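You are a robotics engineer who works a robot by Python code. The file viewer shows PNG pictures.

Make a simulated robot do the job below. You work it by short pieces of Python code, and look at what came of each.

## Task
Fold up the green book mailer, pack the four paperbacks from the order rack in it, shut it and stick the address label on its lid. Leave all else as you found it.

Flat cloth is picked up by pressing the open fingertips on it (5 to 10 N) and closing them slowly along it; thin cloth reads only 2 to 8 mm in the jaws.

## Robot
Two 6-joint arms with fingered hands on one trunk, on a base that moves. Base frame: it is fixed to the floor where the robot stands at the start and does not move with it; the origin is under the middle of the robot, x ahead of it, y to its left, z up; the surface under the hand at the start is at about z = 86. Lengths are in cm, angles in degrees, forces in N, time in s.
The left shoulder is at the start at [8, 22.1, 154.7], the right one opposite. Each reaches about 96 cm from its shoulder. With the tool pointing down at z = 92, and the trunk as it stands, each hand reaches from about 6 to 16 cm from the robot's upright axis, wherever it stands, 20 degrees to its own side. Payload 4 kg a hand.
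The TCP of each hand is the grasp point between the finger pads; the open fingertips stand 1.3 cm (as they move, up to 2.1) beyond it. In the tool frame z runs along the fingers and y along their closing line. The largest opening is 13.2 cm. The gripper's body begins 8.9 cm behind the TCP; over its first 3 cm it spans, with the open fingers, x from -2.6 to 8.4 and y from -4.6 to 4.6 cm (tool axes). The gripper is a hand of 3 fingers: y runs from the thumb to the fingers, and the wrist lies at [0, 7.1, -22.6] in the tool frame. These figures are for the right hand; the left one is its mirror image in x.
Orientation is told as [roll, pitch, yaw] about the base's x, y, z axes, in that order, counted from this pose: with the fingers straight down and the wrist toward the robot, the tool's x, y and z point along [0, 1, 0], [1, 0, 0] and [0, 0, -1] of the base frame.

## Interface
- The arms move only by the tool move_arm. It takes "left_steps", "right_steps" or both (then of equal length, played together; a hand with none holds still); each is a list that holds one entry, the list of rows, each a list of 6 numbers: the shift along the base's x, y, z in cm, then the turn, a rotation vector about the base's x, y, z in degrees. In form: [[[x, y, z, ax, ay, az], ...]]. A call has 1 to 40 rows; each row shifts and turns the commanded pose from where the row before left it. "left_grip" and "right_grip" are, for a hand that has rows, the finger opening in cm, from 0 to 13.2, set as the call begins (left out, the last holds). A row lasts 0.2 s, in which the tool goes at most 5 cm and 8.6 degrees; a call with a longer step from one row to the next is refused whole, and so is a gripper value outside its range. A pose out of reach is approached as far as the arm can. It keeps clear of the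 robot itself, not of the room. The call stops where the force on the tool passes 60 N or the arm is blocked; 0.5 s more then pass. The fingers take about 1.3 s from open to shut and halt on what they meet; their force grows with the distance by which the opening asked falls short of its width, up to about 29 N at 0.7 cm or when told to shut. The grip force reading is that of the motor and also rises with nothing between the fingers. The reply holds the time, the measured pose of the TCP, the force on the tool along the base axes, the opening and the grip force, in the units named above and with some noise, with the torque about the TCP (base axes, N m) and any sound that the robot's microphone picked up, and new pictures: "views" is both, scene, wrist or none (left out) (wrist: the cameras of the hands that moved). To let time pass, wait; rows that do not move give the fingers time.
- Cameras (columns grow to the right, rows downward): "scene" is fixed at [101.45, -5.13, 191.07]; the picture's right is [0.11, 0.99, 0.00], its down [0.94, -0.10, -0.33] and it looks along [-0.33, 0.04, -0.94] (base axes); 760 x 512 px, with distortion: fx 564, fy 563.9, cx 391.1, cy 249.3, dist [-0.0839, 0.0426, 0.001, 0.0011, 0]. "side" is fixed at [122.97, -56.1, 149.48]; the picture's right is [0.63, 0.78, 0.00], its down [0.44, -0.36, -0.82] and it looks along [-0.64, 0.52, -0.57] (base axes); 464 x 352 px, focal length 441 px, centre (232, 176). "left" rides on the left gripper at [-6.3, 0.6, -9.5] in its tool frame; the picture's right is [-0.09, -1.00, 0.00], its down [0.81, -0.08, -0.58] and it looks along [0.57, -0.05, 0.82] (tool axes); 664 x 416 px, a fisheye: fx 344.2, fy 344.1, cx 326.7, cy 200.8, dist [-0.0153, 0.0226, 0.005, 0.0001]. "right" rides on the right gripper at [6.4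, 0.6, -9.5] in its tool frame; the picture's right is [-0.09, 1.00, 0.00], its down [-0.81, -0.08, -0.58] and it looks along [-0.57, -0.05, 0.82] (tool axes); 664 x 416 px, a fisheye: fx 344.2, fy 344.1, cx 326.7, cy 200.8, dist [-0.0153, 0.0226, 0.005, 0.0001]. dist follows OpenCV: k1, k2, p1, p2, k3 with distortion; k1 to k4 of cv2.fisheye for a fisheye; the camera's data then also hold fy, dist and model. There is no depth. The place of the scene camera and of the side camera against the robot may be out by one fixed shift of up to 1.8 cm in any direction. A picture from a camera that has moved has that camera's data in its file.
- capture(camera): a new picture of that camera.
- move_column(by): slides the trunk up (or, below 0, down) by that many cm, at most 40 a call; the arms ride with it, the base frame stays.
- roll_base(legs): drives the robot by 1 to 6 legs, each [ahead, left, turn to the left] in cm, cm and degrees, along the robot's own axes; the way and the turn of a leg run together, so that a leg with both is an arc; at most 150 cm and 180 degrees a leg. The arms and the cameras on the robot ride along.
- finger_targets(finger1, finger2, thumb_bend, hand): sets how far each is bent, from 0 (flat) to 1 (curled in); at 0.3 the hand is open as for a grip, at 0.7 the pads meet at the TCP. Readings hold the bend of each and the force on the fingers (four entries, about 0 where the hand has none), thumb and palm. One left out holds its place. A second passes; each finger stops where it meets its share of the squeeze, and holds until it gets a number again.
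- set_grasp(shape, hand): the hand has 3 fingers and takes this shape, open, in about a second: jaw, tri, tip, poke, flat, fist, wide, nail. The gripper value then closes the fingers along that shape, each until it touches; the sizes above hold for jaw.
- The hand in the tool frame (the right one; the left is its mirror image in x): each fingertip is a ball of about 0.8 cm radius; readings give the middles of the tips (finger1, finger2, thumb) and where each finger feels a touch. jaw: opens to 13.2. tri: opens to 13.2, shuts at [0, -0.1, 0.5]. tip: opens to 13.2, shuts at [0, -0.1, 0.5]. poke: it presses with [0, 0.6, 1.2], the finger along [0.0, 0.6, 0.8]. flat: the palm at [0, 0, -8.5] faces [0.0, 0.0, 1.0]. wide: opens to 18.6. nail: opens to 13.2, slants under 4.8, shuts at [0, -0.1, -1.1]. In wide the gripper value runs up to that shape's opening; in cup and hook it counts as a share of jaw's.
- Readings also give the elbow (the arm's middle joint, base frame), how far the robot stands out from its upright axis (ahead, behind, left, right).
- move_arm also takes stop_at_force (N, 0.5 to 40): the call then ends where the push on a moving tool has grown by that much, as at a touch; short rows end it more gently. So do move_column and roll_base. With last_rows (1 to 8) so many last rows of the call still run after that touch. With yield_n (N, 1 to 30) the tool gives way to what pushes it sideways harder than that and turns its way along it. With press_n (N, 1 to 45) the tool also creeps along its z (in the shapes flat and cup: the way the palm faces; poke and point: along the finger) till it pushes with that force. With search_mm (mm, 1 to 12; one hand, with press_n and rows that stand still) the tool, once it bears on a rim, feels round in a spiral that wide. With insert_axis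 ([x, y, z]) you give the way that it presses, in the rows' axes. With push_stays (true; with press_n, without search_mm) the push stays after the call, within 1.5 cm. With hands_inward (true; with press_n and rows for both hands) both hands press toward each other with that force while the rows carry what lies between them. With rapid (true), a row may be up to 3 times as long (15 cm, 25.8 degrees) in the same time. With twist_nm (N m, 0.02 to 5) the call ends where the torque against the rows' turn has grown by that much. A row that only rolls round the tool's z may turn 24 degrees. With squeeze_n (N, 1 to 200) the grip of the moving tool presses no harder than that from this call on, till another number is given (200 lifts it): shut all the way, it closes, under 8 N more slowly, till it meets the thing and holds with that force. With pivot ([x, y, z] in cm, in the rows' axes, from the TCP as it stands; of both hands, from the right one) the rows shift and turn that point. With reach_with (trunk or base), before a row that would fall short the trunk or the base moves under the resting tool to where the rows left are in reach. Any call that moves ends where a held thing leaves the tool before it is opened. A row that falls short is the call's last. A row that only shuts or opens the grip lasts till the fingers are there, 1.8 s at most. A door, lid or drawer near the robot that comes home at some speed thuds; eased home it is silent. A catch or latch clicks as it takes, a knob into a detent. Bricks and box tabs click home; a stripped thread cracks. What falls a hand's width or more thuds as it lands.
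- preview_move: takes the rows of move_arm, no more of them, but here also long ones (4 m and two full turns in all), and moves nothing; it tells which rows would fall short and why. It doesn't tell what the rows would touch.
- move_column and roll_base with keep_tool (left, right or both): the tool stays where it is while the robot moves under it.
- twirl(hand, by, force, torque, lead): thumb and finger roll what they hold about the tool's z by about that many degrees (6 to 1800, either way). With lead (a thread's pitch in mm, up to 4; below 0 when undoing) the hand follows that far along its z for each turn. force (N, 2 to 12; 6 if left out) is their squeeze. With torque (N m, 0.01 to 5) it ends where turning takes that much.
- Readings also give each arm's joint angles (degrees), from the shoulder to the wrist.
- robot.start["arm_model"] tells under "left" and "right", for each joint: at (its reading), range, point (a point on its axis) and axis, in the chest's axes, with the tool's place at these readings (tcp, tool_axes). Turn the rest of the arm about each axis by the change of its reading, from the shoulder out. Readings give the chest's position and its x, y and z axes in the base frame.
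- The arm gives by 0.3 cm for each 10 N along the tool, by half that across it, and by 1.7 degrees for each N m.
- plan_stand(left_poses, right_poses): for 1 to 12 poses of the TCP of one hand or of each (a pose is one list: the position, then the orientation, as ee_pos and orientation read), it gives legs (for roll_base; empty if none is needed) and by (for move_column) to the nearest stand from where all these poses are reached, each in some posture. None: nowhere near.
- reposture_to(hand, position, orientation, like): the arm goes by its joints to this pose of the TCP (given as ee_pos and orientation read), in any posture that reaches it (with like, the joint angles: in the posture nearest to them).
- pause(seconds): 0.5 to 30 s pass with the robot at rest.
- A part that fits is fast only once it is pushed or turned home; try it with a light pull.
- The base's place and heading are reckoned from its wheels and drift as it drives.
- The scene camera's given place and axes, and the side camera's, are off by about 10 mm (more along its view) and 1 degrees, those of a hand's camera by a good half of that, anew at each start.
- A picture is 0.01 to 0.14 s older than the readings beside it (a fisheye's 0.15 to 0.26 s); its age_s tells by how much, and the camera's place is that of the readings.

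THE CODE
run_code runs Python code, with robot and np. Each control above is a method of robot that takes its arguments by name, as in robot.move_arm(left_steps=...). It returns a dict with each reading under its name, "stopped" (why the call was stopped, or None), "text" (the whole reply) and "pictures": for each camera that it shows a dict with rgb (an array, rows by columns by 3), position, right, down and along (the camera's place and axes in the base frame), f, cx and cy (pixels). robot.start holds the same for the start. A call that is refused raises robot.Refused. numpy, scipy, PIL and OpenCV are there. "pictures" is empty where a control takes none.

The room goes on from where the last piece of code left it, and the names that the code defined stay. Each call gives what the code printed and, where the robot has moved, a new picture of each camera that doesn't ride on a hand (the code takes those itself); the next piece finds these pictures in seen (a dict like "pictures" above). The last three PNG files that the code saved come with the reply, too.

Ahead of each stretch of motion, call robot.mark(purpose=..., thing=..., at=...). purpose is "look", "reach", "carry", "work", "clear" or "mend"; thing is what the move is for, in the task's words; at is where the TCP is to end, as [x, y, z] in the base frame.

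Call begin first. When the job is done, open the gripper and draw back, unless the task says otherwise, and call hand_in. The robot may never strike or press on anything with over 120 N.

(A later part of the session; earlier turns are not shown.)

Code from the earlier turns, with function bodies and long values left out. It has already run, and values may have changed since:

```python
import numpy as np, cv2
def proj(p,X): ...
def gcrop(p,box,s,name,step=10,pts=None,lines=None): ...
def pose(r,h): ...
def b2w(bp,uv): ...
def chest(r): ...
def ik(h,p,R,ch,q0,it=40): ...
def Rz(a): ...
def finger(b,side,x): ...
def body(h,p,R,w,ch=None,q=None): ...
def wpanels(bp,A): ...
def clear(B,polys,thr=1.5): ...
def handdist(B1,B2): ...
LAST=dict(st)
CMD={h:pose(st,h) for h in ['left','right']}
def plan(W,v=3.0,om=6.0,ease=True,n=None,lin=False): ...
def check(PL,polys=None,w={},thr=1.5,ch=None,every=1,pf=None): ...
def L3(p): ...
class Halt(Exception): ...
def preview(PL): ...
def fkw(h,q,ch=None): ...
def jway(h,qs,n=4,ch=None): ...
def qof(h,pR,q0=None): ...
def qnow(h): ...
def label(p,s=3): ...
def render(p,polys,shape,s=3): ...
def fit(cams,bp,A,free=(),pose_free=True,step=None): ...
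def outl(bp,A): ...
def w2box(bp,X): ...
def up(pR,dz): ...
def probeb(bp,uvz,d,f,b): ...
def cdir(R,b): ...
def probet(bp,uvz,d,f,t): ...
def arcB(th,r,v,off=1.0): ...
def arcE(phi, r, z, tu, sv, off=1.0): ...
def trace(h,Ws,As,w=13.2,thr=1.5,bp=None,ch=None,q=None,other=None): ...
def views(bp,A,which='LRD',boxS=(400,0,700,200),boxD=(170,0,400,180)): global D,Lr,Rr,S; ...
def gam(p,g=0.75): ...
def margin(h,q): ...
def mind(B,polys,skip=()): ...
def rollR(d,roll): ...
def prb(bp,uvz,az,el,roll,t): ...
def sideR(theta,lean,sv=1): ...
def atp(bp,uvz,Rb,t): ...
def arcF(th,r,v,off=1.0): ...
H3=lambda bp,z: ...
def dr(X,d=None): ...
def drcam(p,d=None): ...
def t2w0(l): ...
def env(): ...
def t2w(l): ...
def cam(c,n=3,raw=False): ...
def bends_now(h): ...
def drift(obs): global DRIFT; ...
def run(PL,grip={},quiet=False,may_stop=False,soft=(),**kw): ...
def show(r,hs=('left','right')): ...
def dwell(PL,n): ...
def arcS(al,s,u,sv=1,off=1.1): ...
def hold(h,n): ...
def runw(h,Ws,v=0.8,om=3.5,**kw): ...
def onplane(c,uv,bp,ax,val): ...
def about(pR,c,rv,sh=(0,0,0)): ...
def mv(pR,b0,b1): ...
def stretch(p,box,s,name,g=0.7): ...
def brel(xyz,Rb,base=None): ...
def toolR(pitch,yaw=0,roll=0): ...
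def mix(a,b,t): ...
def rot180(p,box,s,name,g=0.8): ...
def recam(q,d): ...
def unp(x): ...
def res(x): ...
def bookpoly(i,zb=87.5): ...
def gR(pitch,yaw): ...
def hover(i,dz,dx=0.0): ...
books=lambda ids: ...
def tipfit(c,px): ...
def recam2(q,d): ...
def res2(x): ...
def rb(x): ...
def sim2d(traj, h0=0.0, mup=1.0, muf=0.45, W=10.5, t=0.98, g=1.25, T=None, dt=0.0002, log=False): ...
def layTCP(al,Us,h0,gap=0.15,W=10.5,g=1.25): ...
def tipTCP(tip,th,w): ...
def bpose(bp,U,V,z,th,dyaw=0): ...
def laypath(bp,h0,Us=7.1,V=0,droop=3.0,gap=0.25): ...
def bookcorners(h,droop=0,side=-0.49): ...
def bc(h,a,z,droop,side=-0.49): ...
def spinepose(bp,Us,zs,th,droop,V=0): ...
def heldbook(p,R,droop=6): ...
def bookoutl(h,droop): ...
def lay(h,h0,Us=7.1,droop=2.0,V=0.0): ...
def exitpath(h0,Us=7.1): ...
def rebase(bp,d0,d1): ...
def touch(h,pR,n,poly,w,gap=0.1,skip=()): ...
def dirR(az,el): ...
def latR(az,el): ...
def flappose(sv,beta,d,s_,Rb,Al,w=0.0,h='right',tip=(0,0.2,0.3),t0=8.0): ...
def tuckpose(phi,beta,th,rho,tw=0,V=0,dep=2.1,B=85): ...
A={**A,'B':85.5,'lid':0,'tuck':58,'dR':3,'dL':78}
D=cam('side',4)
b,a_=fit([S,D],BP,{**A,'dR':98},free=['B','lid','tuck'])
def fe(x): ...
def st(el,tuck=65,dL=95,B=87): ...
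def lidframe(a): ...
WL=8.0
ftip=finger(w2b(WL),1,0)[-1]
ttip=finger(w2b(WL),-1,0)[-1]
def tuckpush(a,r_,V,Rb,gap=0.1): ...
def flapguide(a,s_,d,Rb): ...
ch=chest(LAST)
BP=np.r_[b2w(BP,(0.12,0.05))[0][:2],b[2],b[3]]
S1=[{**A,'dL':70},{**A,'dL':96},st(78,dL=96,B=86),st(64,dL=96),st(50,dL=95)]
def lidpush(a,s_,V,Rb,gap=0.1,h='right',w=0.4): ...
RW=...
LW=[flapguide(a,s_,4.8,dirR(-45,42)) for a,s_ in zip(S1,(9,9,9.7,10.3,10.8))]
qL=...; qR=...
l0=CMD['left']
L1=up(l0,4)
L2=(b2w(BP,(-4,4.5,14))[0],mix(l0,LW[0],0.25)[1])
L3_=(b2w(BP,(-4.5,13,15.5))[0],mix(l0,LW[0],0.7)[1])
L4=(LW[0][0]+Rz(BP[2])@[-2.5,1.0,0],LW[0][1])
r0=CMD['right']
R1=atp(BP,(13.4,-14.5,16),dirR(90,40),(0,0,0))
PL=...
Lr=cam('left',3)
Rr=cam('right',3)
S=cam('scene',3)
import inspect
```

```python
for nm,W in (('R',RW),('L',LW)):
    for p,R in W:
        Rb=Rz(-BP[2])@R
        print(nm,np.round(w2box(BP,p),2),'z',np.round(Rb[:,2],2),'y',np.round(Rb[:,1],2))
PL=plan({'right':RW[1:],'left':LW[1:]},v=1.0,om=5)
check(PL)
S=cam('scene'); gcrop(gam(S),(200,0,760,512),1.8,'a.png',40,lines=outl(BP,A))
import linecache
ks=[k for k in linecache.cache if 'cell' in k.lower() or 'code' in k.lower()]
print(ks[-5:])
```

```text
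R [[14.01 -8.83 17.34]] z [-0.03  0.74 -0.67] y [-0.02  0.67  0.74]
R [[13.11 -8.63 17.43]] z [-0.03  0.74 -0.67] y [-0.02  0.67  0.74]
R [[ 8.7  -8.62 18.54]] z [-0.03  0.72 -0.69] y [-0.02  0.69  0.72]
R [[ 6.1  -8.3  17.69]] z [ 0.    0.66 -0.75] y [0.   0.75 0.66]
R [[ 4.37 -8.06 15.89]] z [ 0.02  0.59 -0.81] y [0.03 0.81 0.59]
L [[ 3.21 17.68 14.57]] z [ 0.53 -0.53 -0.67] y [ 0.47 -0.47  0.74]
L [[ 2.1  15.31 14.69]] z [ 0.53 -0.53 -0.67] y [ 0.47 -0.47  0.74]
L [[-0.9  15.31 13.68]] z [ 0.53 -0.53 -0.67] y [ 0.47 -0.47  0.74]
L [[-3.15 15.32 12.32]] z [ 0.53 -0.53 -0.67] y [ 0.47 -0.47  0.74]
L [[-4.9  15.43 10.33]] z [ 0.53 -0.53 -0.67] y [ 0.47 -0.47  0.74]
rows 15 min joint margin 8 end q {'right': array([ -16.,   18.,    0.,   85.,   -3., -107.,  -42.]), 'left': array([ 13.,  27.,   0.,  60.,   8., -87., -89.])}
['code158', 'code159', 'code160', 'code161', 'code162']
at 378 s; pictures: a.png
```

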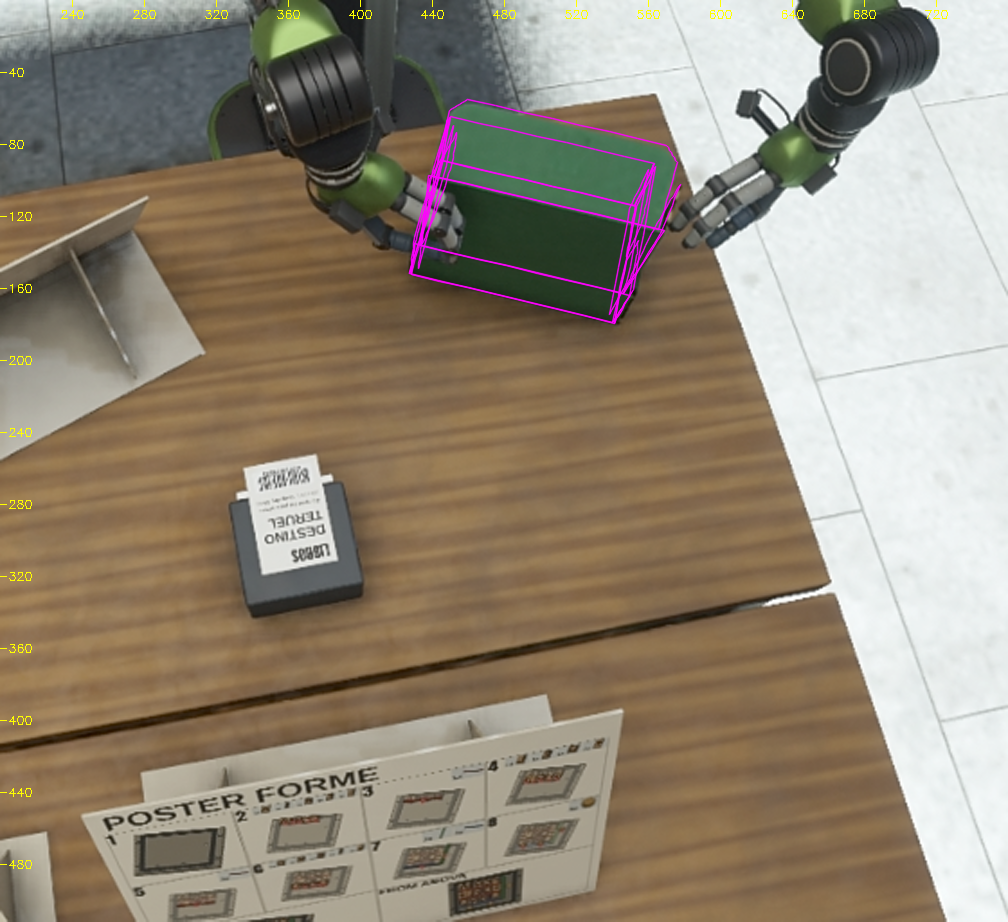

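```python
robot.mark(purpose='work',thing='lid of the green book mailer',at=list(map(float,np.round(RW[4][0],1))))
PL=plan({'right':RW[1:4],'left':LW[1:4]},v=1.0,om=5)
r=run(PL,may_stop=True)
A1=S1[3]
views(BP,A1,'LRD')
```

```text
t 381.3 stopped: None base [-19.01, 10.17, 9.8] chestz 154.45
  right [41.89, 17.46, 104.09] [0.0, -40.9, 69.1] F [1.8, -1.6, 1.3] w 0.33 gf 0.0 [3.2, 0.1, 0.0, 0.0, 0.0, 0.0] q [ -12.   18.    0.   88.    1. -105.  -47.]
  left [41.41, 42.99, 98.57] [0.1, -47.8, -65.7] F [-0.3, 0.7, 0.0] w 8.01 gf 0.1 [0.6, 0.0, 0.1, 0.1, 0.0, 0.1] q [ 12.  27.   0.  63.   8. -90. -88.]
at 381 s; pictures: scene, side, a.png, b.png, c.png
```

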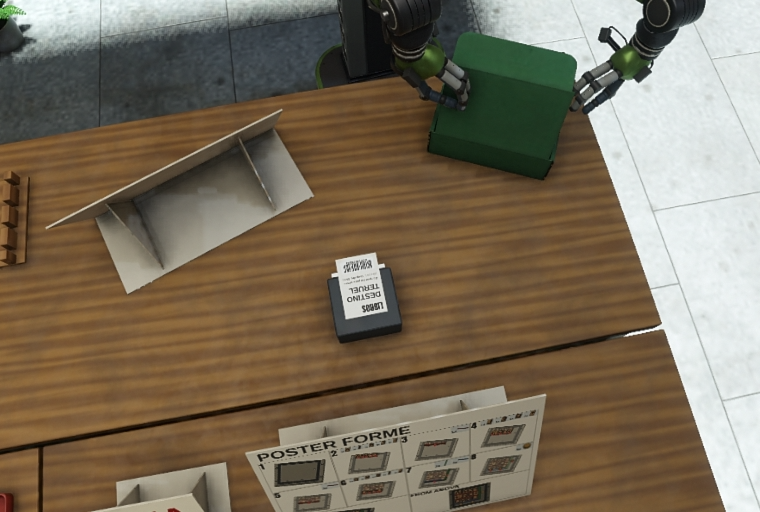

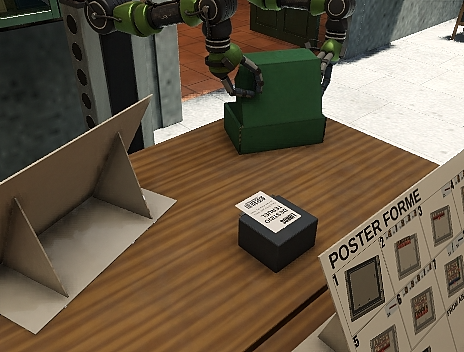

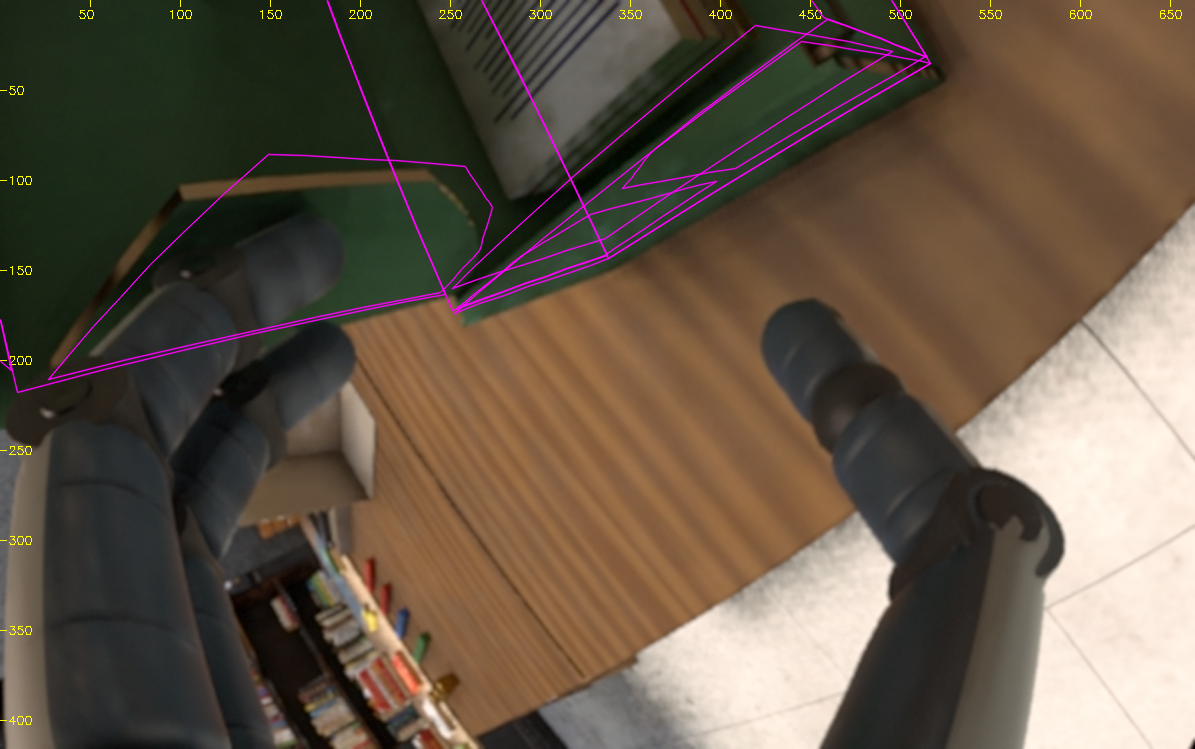

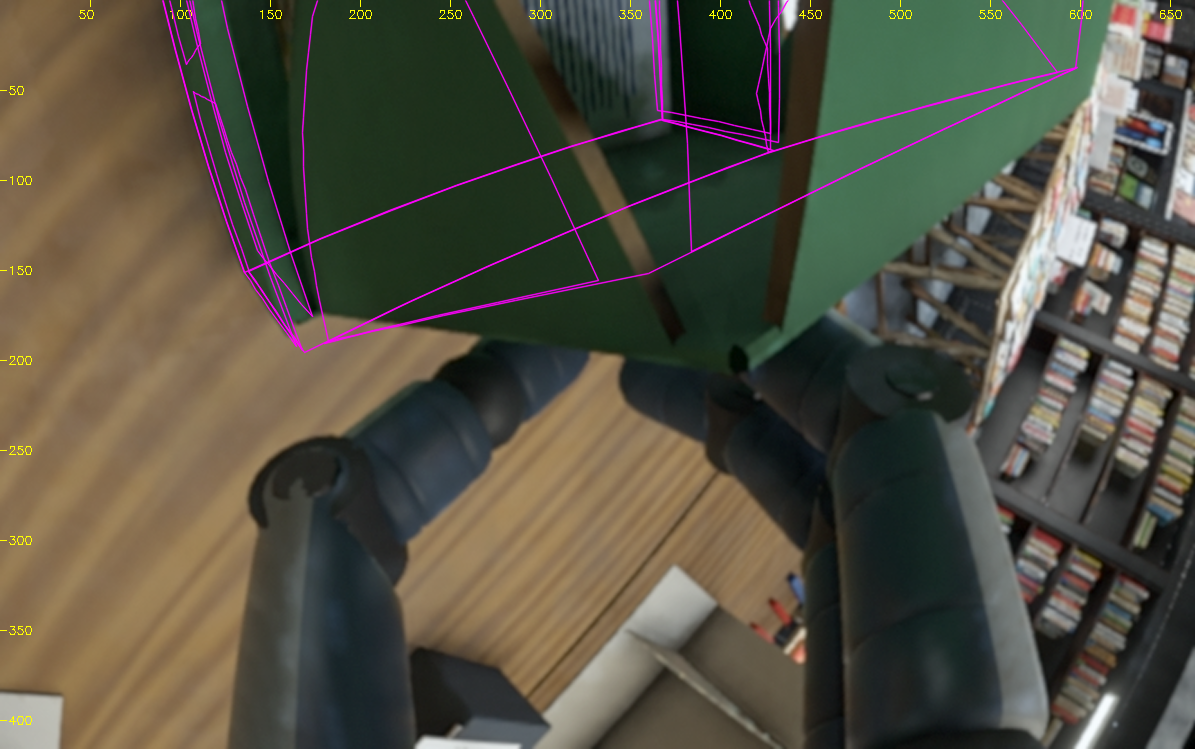

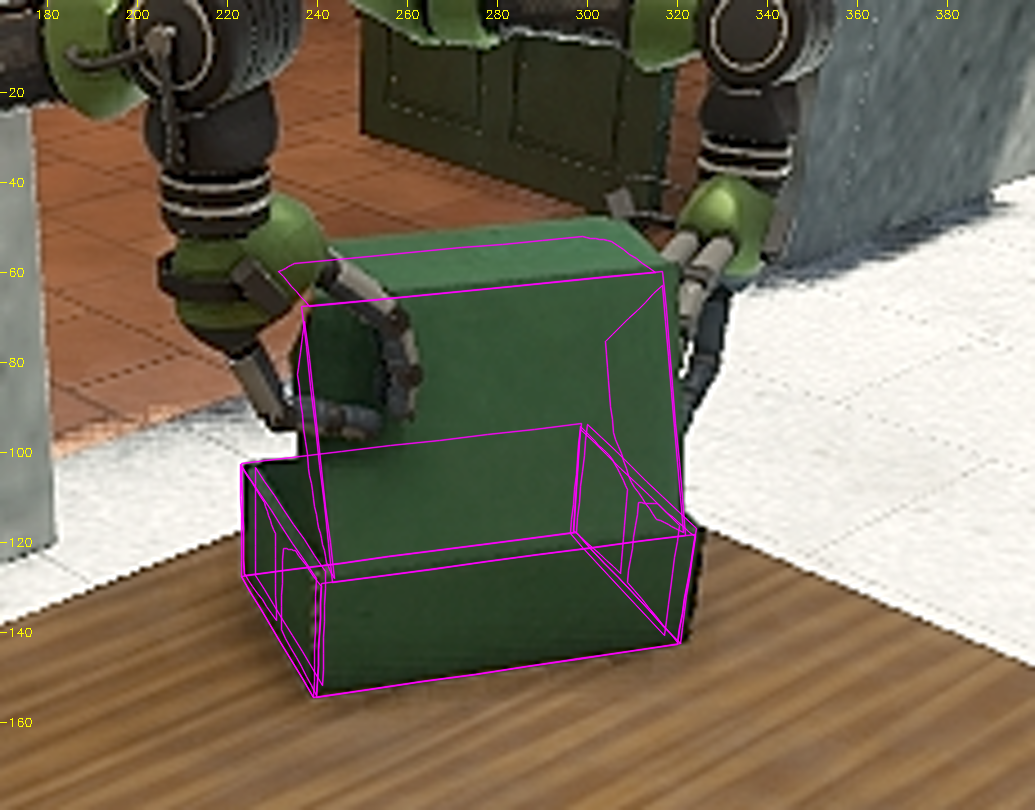

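```python
S=cam('scene')
b_,a_=fit([S,D],BP,A1,free=['B','lid','tuck'])
gcrop(gam(Lr),(150,40,400,220),4.5,'a.png',20,lines=outl(BP,a_))
gcrop(gam(Lr),(150,40,400,220),4.5,'b.png',20)
gcrop(gam(Rr),(60,0,460,230),3,'c.png',20,lines=outl(BP,a_))
```

```text
fit [ 38.84  27.7  -20.87  86.27] {'B': 90, 'lid': 18, 'dL': 96, 'eBL': 90, 'F': 86, 'eFL': 90, 'SL': 90, 'IL': 180, 'eFR': 90, 'eBR': 90, 'SR': 90, 'IR': 180, 'tuck': 66, 'dR': 100}
at 381 s; pictures: a.png, b.png, c.png
```

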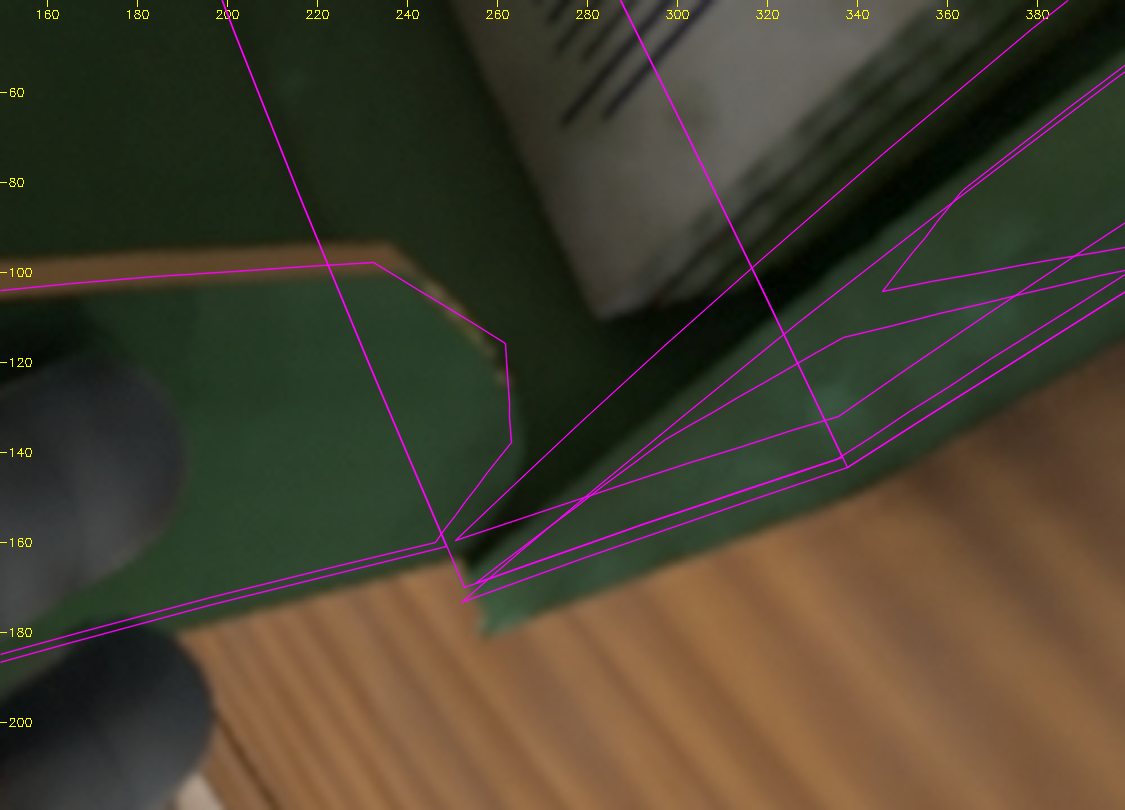

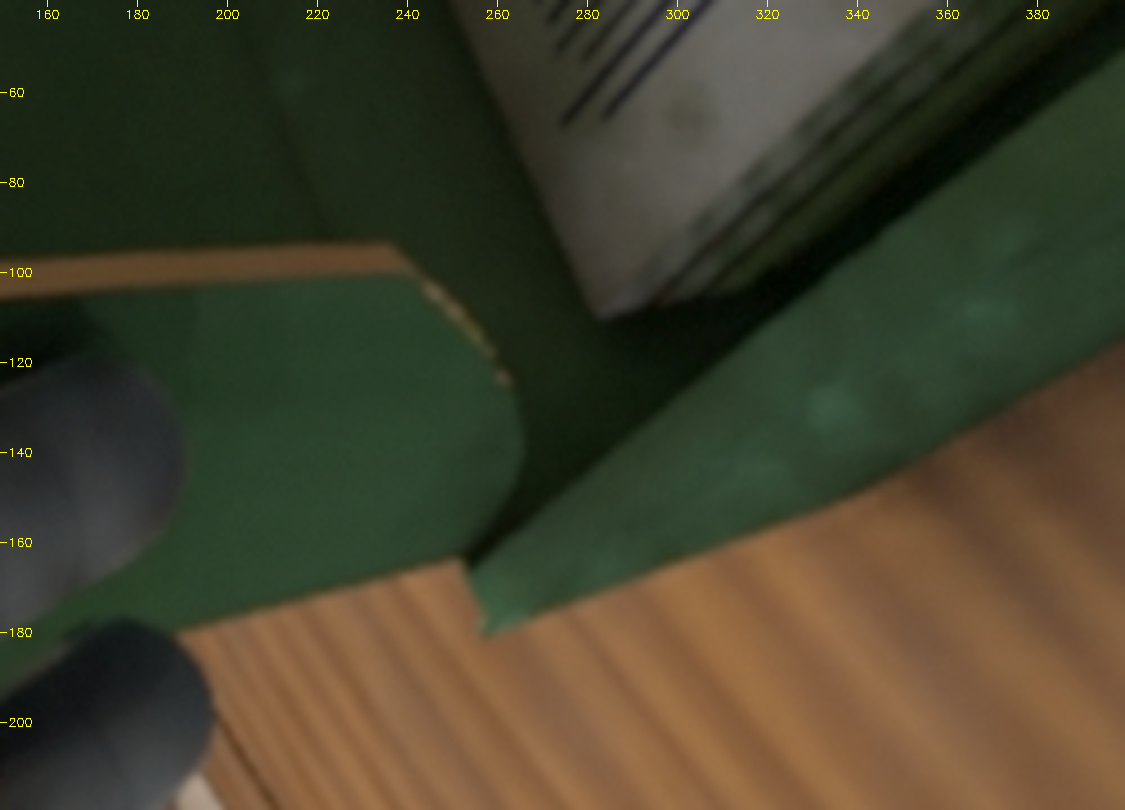

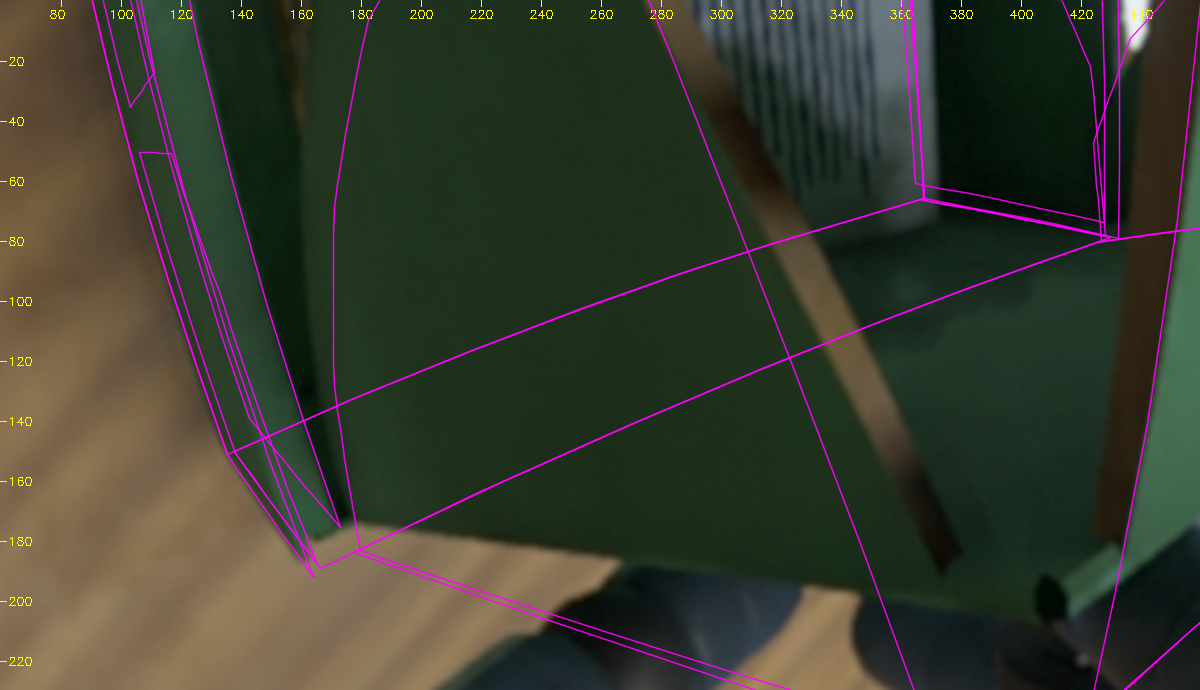

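```python
from scipy.optimize import least_squares
def pfit(obs,bp,A,free,sig={},prior=(0.4,0.4,1.5),show_=True):
    """obs: (cam,panel,vertex index or func,px,weight)"""
    def un(x):
        b=np.array(bp,float); b[:3]+=x[:3]; a=dict(A)
        for k,v in zip(free,x[3:]): a[k]=A[k]+v
        return b,a
    def res(x,raw=False):
        b,a=un(x); P=wpanels(b,a); out=[]
        for c,pn,i,px,w in obs:
            X=i(P[pn]) if callable(i) else P[pn][i]
            d=np.linalg.norm(X-c['position']); e=(proj(c,[X])[0]-px)
            out.append(e if raw else e*d/c['f']/w)
        if raw: return out
        return np.r_[np.concatenate(out),x[:3]/np.array(prior),[x[3+j]/sig.get(k,15) for j,k in enumerate(free)]]
    s=least_squares(res,np.zeros(3+len(free))); b,a=un(s.x)
    if show_: print('pfit',np.round(b,2),{k:round(float(a[k]),1) for k in free},'elev',round(180-a['B']-a['lid'],1),'res px',[list(np.round(e).astype(int)) for e in res(s.x,True)])
    return b,a
obs=[(Rr,'dR',0,(177,173),0.2),(Rr,'lid',3,(415,207),0.2),(Rr,'SR',2,(164,180),0.3),
     (Lr,'SL',2,(257,181),0.3),(Lr,'SL',3,(524,44),0.3),(Lr,'dL',3,(236,97),0.2),(Lr,'dL',4,(100,106),0.2),(Lr,'dL',0,(251,164),0.2)]
b2,a2=pfit(obs,BP,a_,['B','lid','dL'],sig={'B':3})
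print(mind(body('right',*pose(LAST,'right'),0.33),[wpanels(b2,a2)['lid']],('cam','boom')), mind(body('left',*pose(LAST,'left'),8.0),[wpanels(b2,a2)['dL']],()))
print(clear(body('right',*pose(LAST,'right'),0.33),wpanels(b2,a2),2.5))
print(clear(body('left',*pose(LAST,'left'),8.0),wpanels(b2,a2),2.5))
print(LAST['text'])
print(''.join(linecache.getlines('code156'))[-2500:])
```

```text
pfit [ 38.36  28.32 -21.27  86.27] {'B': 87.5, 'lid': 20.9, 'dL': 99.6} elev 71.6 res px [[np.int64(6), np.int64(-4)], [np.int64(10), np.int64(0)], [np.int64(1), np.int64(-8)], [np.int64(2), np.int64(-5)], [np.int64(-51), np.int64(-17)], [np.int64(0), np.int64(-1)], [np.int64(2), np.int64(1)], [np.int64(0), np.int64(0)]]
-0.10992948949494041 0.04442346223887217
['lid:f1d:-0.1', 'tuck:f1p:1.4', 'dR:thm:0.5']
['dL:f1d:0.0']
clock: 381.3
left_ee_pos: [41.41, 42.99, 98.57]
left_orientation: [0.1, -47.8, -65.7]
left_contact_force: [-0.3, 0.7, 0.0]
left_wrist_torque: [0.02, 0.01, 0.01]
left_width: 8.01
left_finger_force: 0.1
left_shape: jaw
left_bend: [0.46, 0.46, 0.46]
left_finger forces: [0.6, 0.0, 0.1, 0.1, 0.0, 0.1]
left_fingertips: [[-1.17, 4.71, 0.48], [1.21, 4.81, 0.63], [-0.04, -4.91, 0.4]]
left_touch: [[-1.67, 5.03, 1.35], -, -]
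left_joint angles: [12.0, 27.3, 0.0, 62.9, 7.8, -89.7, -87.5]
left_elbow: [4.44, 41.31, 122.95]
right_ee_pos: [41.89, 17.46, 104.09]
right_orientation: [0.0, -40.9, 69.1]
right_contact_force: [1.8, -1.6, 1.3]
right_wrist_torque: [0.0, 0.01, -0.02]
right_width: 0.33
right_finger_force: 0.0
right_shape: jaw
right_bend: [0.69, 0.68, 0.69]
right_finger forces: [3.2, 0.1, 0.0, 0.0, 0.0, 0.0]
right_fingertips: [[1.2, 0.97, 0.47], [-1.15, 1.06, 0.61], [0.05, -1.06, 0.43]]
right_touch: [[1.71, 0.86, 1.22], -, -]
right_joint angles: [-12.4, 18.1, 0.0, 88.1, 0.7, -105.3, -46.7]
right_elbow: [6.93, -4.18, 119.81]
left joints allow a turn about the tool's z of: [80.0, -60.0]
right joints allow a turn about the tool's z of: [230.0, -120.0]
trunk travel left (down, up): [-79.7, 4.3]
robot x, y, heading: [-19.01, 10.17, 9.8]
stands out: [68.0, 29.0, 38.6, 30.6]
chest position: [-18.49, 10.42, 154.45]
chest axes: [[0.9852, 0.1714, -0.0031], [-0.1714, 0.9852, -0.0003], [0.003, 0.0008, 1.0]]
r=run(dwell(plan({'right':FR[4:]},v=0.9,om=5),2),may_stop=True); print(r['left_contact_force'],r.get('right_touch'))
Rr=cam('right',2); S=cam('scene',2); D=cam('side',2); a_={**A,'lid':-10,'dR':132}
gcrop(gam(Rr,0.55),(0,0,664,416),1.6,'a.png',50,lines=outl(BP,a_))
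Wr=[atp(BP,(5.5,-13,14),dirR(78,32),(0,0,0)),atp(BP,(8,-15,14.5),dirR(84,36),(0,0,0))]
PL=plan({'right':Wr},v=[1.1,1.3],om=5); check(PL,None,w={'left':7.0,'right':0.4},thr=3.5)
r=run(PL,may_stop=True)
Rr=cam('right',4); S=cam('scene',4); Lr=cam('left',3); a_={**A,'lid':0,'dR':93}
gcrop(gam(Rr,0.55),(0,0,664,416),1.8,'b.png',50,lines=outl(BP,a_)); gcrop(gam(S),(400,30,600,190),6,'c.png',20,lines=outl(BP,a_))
at 381 s; pictures: none, as the robot has not moved
```

```python
obs[4]=(Lr,'SL',0,(524,44),0.3)
b2,a2=pfit(obs,BP,a_,['B','lid','dL'],sig={'B':3})
print(clear(body('right',*pose(LAST,'right'),0.33),wpanels(b2,a2),2.5))
print(clear(body('left',*pose(LAST,'left'),8.0),wpanels(b2,a2),2.5))
p,R=pose(LAST,'right'); X=w2box(b2,p+R@[1.71,0.86,1.22])[0]; H,es,no,C,et,nt=lidframe(a2); print('right contact s,n,V',(X-H)@es,(X-H)@no,X[1])
p,R=pose(LAST,'left'); X=w2box(b2,p+R@[-1.67,5.03,1.35])[0]; print('left contact s,n,V',(X-H)@es,(X-H)@no,X[1])
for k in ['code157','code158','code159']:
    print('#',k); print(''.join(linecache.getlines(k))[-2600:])
gcrop(gam(Lr),(0,0,664,416),1.8,'a.png',50,lines=outl(b2,a2));gcrop(gam(Rr),(0,0,664,416),1.8,'b.png',50,lines=outl(b2,a2)); gcrop(gam(S),(400,10,620,200),5,'c.png',20,lines=outl(b2,a2))
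```

```text
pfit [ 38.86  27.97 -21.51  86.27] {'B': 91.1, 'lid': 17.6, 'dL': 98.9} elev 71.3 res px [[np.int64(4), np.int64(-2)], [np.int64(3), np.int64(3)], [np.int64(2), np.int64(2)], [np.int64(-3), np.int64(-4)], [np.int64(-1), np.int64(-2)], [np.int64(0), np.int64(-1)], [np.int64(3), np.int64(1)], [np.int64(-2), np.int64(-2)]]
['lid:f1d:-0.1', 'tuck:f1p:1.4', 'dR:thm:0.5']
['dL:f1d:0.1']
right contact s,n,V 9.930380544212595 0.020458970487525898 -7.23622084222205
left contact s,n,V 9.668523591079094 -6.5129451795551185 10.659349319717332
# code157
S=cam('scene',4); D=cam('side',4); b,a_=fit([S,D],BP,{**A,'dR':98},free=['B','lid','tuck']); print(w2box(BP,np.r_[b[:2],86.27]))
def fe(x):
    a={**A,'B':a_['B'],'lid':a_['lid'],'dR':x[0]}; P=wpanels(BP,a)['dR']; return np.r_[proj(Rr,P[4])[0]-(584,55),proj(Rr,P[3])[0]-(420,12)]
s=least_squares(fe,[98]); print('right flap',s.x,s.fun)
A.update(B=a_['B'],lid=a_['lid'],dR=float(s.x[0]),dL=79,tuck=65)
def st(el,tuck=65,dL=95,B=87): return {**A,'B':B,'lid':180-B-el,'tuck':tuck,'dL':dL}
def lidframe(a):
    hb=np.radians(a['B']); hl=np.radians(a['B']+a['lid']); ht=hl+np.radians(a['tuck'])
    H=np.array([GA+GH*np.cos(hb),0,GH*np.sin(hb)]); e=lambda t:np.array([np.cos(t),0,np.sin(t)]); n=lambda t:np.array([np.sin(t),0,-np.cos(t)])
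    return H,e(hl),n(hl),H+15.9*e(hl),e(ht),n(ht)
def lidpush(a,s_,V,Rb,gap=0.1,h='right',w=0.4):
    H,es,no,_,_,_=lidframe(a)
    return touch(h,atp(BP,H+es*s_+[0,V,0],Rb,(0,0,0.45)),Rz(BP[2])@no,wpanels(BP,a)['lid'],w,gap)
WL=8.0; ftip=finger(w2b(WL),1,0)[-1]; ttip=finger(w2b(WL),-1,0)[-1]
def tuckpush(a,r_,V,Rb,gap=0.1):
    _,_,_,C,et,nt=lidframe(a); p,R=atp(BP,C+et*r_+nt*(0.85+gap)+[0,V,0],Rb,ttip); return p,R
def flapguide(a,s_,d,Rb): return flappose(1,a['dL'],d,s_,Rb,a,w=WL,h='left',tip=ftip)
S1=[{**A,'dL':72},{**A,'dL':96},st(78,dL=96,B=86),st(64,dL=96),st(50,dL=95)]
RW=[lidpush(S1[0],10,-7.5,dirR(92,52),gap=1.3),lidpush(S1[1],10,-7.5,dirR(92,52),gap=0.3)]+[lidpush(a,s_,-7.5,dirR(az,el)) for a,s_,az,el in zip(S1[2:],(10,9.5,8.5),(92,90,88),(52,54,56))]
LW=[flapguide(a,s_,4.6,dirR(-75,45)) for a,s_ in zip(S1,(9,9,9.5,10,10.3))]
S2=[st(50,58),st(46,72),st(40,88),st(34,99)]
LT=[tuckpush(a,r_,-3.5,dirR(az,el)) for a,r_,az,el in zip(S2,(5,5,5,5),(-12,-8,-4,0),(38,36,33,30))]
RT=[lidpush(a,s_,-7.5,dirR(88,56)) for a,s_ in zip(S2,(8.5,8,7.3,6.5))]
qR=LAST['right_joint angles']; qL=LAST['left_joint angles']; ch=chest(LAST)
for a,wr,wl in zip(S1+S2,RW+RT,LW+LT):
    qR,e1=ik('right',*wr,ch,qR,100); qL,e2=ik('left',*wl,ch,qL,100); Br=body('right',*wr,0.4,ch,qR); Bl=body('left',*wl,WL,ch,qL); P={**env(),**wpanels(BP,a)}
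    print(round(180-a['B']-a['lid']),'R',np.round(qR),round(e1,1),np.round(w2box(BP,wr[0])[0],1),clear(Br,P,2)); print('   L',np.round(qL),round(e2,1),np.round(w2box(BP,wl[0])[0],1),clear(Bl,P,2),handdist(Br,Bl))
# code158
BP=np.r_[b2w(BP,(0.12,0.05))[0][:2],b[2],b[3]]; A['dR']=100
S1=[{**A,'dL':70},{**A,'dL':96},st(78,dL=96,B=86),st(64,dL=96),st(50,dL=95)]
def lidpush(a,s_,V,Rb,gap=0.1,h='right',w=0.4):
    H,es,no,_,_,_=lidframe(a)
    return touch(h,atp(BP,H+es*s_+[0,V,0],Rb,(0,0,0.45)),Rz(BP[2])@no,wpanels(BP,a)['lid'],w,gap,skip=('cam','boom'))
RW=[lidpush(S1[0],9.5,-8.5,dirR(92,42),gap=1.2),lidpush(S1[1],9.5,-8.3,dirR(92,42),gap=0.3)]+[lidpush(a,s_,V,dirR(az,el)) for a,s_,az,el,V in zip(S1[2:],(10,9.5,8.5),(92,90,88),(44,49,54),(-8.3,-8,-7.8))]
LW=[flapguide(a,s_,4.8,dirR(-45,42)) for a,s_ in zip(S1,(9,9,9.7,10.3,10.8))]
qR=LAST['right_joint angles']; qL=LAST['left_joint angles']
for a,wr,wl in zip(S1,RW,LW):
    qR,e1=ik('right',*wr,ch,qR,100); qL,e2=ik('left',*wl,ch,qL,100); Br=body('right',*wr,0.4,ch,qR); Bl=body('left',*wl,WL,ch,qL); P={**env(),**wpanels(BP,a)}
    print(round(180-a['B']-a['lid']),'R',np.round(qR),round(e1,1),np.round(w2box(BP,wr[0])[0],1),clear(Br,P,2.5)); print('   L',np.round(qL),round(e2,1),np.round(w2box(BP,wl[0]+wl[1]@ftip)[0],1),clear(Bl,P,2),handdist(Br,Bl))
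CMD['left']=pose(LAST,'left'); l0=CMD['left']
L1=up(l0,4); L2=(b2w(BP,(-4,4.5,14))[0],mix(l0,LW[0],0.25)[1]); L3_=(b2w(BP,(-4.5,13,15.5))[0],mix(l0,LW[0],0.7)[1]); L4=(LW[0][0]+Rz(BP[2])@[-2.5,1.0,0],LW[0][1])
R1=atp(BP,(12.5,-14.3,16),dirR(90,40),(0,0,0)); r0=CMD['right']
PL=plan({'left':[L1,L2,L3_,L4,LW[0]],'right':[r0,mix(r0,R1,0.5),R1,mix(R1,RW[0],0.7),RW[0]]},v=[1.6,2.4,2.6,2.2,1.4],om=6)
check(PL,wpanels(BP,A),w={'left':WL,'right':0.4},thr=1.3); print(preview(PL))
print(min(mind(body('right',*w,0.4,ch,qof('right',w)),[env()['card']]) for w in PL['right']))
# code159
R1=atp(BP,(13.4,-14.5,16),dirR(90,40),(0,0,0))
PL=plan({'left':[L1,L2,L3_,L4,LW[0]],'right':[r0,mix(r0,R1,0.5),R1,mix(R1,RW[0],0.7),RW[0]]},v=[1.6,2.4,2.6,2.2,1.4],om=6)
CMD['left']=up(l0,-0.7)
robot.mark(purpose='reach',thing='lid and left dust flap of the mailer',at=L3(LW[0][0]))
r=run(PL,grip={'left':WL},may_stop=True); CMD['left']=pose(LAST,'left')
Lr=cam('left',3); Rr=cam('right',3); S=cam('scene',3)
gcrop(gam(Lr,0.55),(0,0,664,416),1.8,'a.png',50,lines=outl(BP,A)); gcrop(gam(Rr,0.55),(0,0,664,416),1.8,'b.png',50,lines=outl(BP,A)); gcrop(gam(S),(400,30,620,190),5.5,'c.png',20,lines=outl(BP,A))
at 381 s; pictures: a.png, b.png, c.png
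```

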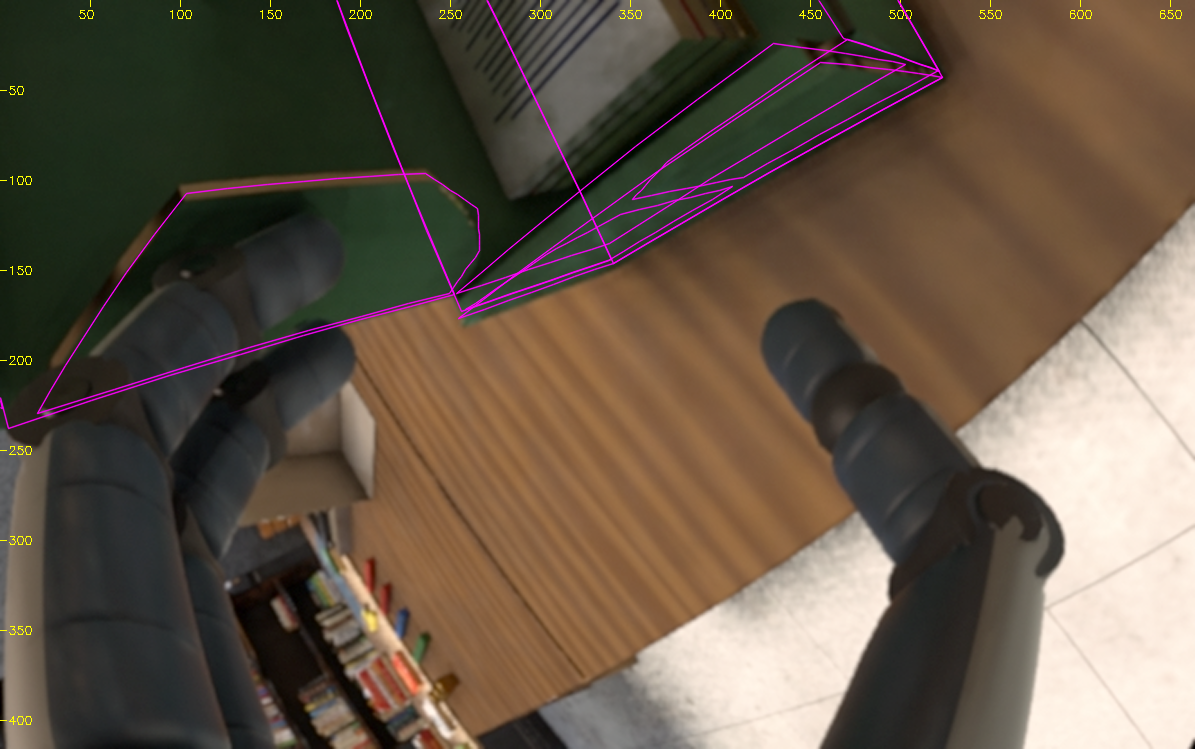

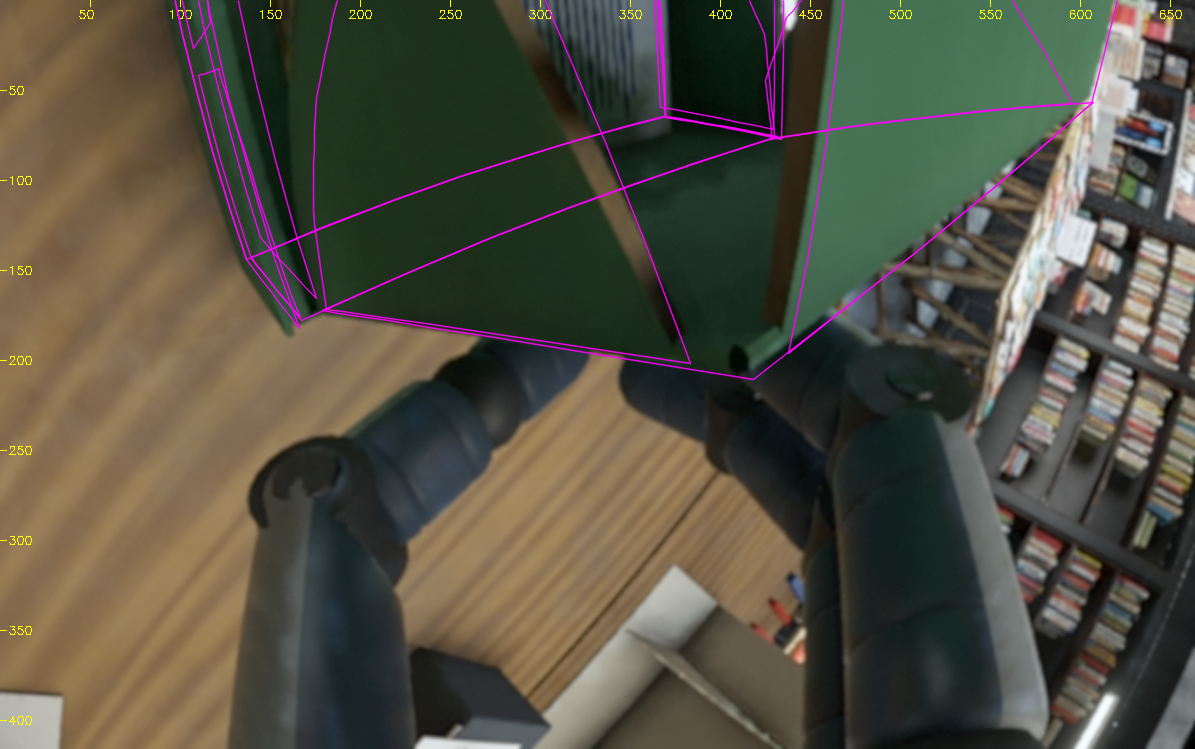

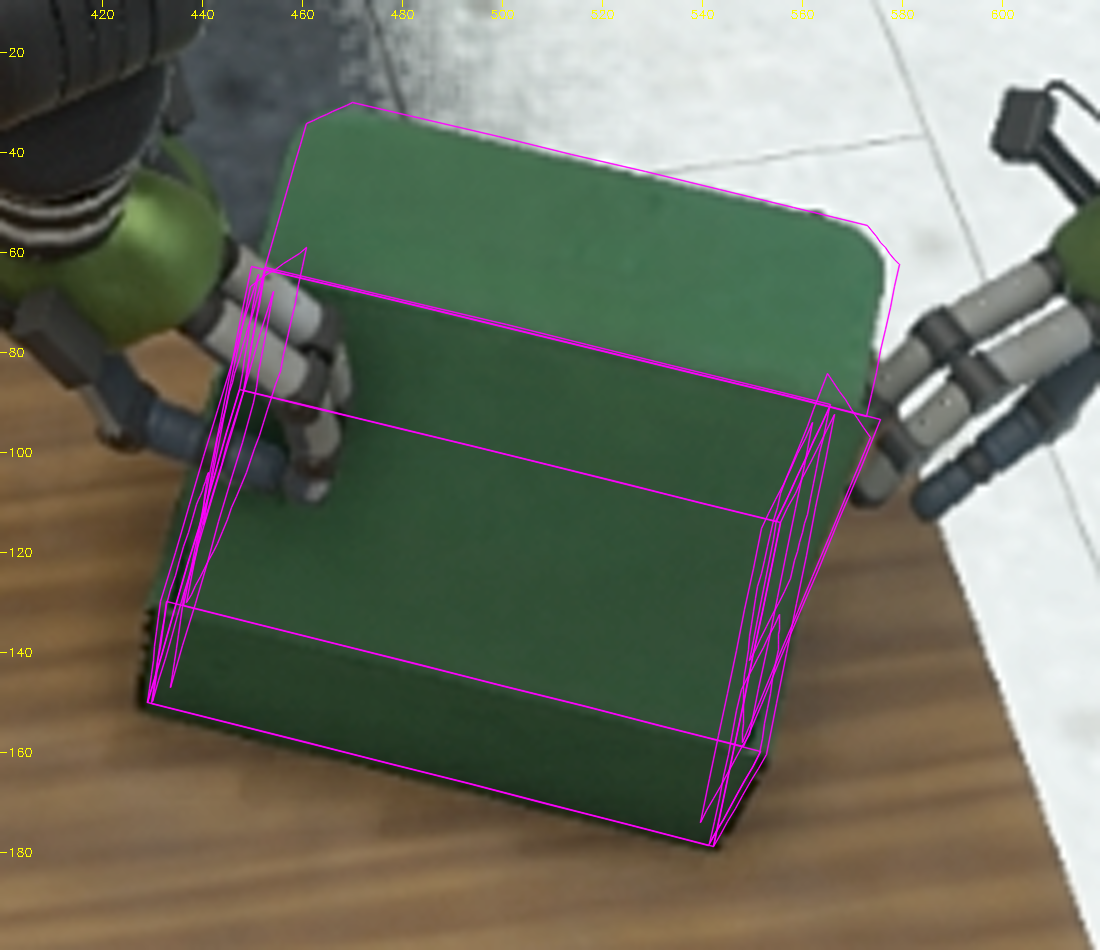

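```python
BP=np.array([38.86,27.92,-21.35,86.27]); A.update(tuck=66)
def st(el,tuck=66,dL=97,B=91): return {**A,'B':B,'lid':180-B-el,'tuck':tuck,'dL':dL}
S1=[st(61,dL=98),st(50,dL=96)]
RW=[lidpush(a,s_,V,dirR(az,el),gap=-0.05) for a,s_,az,el,V in zip(S1,(9.3,8.5),(89,88),(52,56),(-8.2,-8.0))]
LW=[flapguide(a,s_,5.2,dirR(-45,42)) for a,s_ in zip(S1,(10.2,10.8))]
def rep(SS,RW,LW,wl_=WL,wr_=0.4,tip=ftip,thr=2):
    qR=LAST['right_joint angles']; qL=LAST['left_joint angles']; ch=chest(LAST)
    for a,wr,wl in zip(SS,RW,LW):
        qR,e1=ik('right',*wr,ch,qR,100); qL,e2=ik('left',*wl,ch,qL,100); Br=body('right',*wr,wr_,ch,qR); Bl=body('left',*wl,wl_,ch,qL); P={**env(),**wpanels(BP,a)}
        print(round(180-a['B']-a['lid']),'R',np.round(qR),round(e1,1),np.round(w2box(BP,wr[0])[0],1),clear(Br,P,thr)); print('   L',np.round(qL),round(e2,1),np.round(w2box(BP,wl[0]+wl[1]@tip)[0],1),clear(Bl,P,thr),handdist(Br,Bl))
rep([a2]+S1,[CMD['right']]+RW,[CMD['left']]+LW)
PL=plan({'right':RW,'left':LW},v=1.0,om=5); print(preview(PL))
```

```text
71 R [ -12.   19.    0.   87.    1. -105.  -47.] 0.0 [ 6.5 -8.6 17.7] ['lid:f1d:-0.3', 'tuck:f1p:1.2', 'dR:thm:0.4']
   L [ 12.  29.   0.  60.   8. -89. -87.] 0.0 [-0.1 12.1 15.1] ['dL:f1d:0.1'] f1d-f1d:18.3
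61 R [ -15.   18.    0.   88.   -1. -107.  -43.] 0.0 [ 5.  -8.5 17.3] ['lid:f1d:-0.0', 'dR:thm:0.4']
   L [ 13.  27.   0.  61.   8. -88. -89.] 0.0 [-1.5 12.2 14.4] ['dL:f1d:0.1'] f1d-f1d:18.3
50 R [ -17.   18.    0.   86.   -4. -109.  -40.] 0.0 [ 3.7 -8.3 15.8] ['lid:f1d:-0.0', 'dR:thm:0.3']
   L [ 14.  26.   0.  61.   8. -87. -91.] 0.0 [-2.9 12.4 12.9] ['dL:f1d:0.1'] f1m-f1d:18.1
every row is in reach
left fingertips at the last pose, as now bent (base frame): [[39.3, 40.6, 99.6], [41.5, 41.5, 99.6], [37.8, 47.1, 92.5]]
right fingertips at the last pose, as now bent (base frame): [[38.7, 20.4, 102.2], [40.9, 19.5, 102.1], [39.1, 18.3, 101.1]]
at 381 s; pictures: scene, side
```

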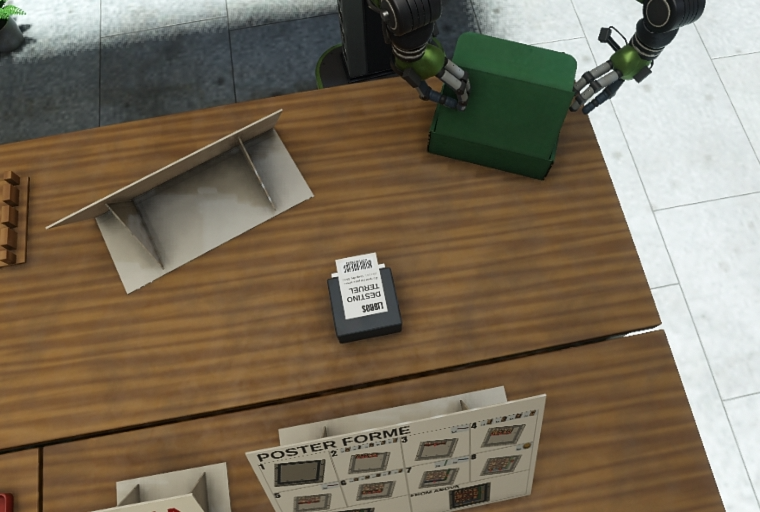

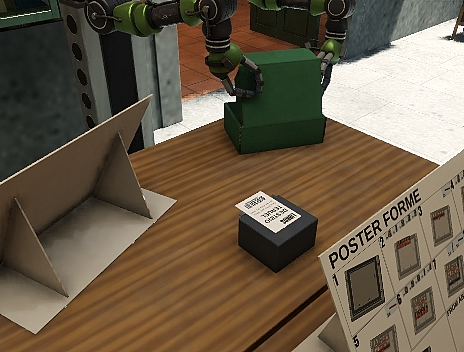

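```python
robot.mark(purpose='work',thing='lid of the green book mailer',at=L3(RW[-1][0]))
r=run(PL,may_stop=True); print(r.get('right_touch'),r.get('left_touch'))
A1=S1[-1]
Lr=cam('left'); Rr=cam('right'); S=cam('scene'); D=cam('side')
b_,a_=fit([S,D],BP,A1,free=['B','lid','tuck'])
gcrop(gam(Lr),(0,0,664,416),1.8,'a.png',50,lines=outl(BP,A1));gcrop(gam(Rr),(0,0,664,416),1.8,'b.png',50,lines=outl(BP,A1)); gcrop(gam(D),(170,0,400,180),4.5,'c.png',20,lines=outl(BP,A1))
```

```text
off left [-0.17  0.2   0.16] 0.3
t 383.0 stopped: None base [-19.01, 10.17, 9.8] chestz 154.48
  right [39.4, 19.03, 102.22] [0.0, -34.2, 66.6] F [1.9, -1.5, 3.0] w 0.32 gf 0.0 [3.3, 0.0, 0.1, 0.0, 0.0, 0.0] q [ -18.   18.    0.   87.   -4. -109.  -40.]
  left [38.87, 44.47, 96.5] [-0.1, -47.8, -66.5] F [-0.5, -0.1, -0.2] w 8.01 gf 0.1 [0.4, 0.0, 0.0, 0.0, 0.0, 0.1] q [ 14.  25.   0.  62.   8. -88. -91.]
[[1.65, 0.97, 1.51], None, None] [[-1.63, 5.01, 1.46], None, None]
fit [ 38.75  27.79 -21.18  86.27] {'B': 91, 'lid': 35, 'dL': 96, 'eBL': 90, 'F': 86, 'eFL': 90, 'SL': 90, 'IL': 180, 'eFR': 90, 'eBR': 90, 'SR': 90, 'IR': 180, 'tuck': 67, 'dR': 100}
at 383 s; pictures: scene, side, a.png, b.png, c.png
```

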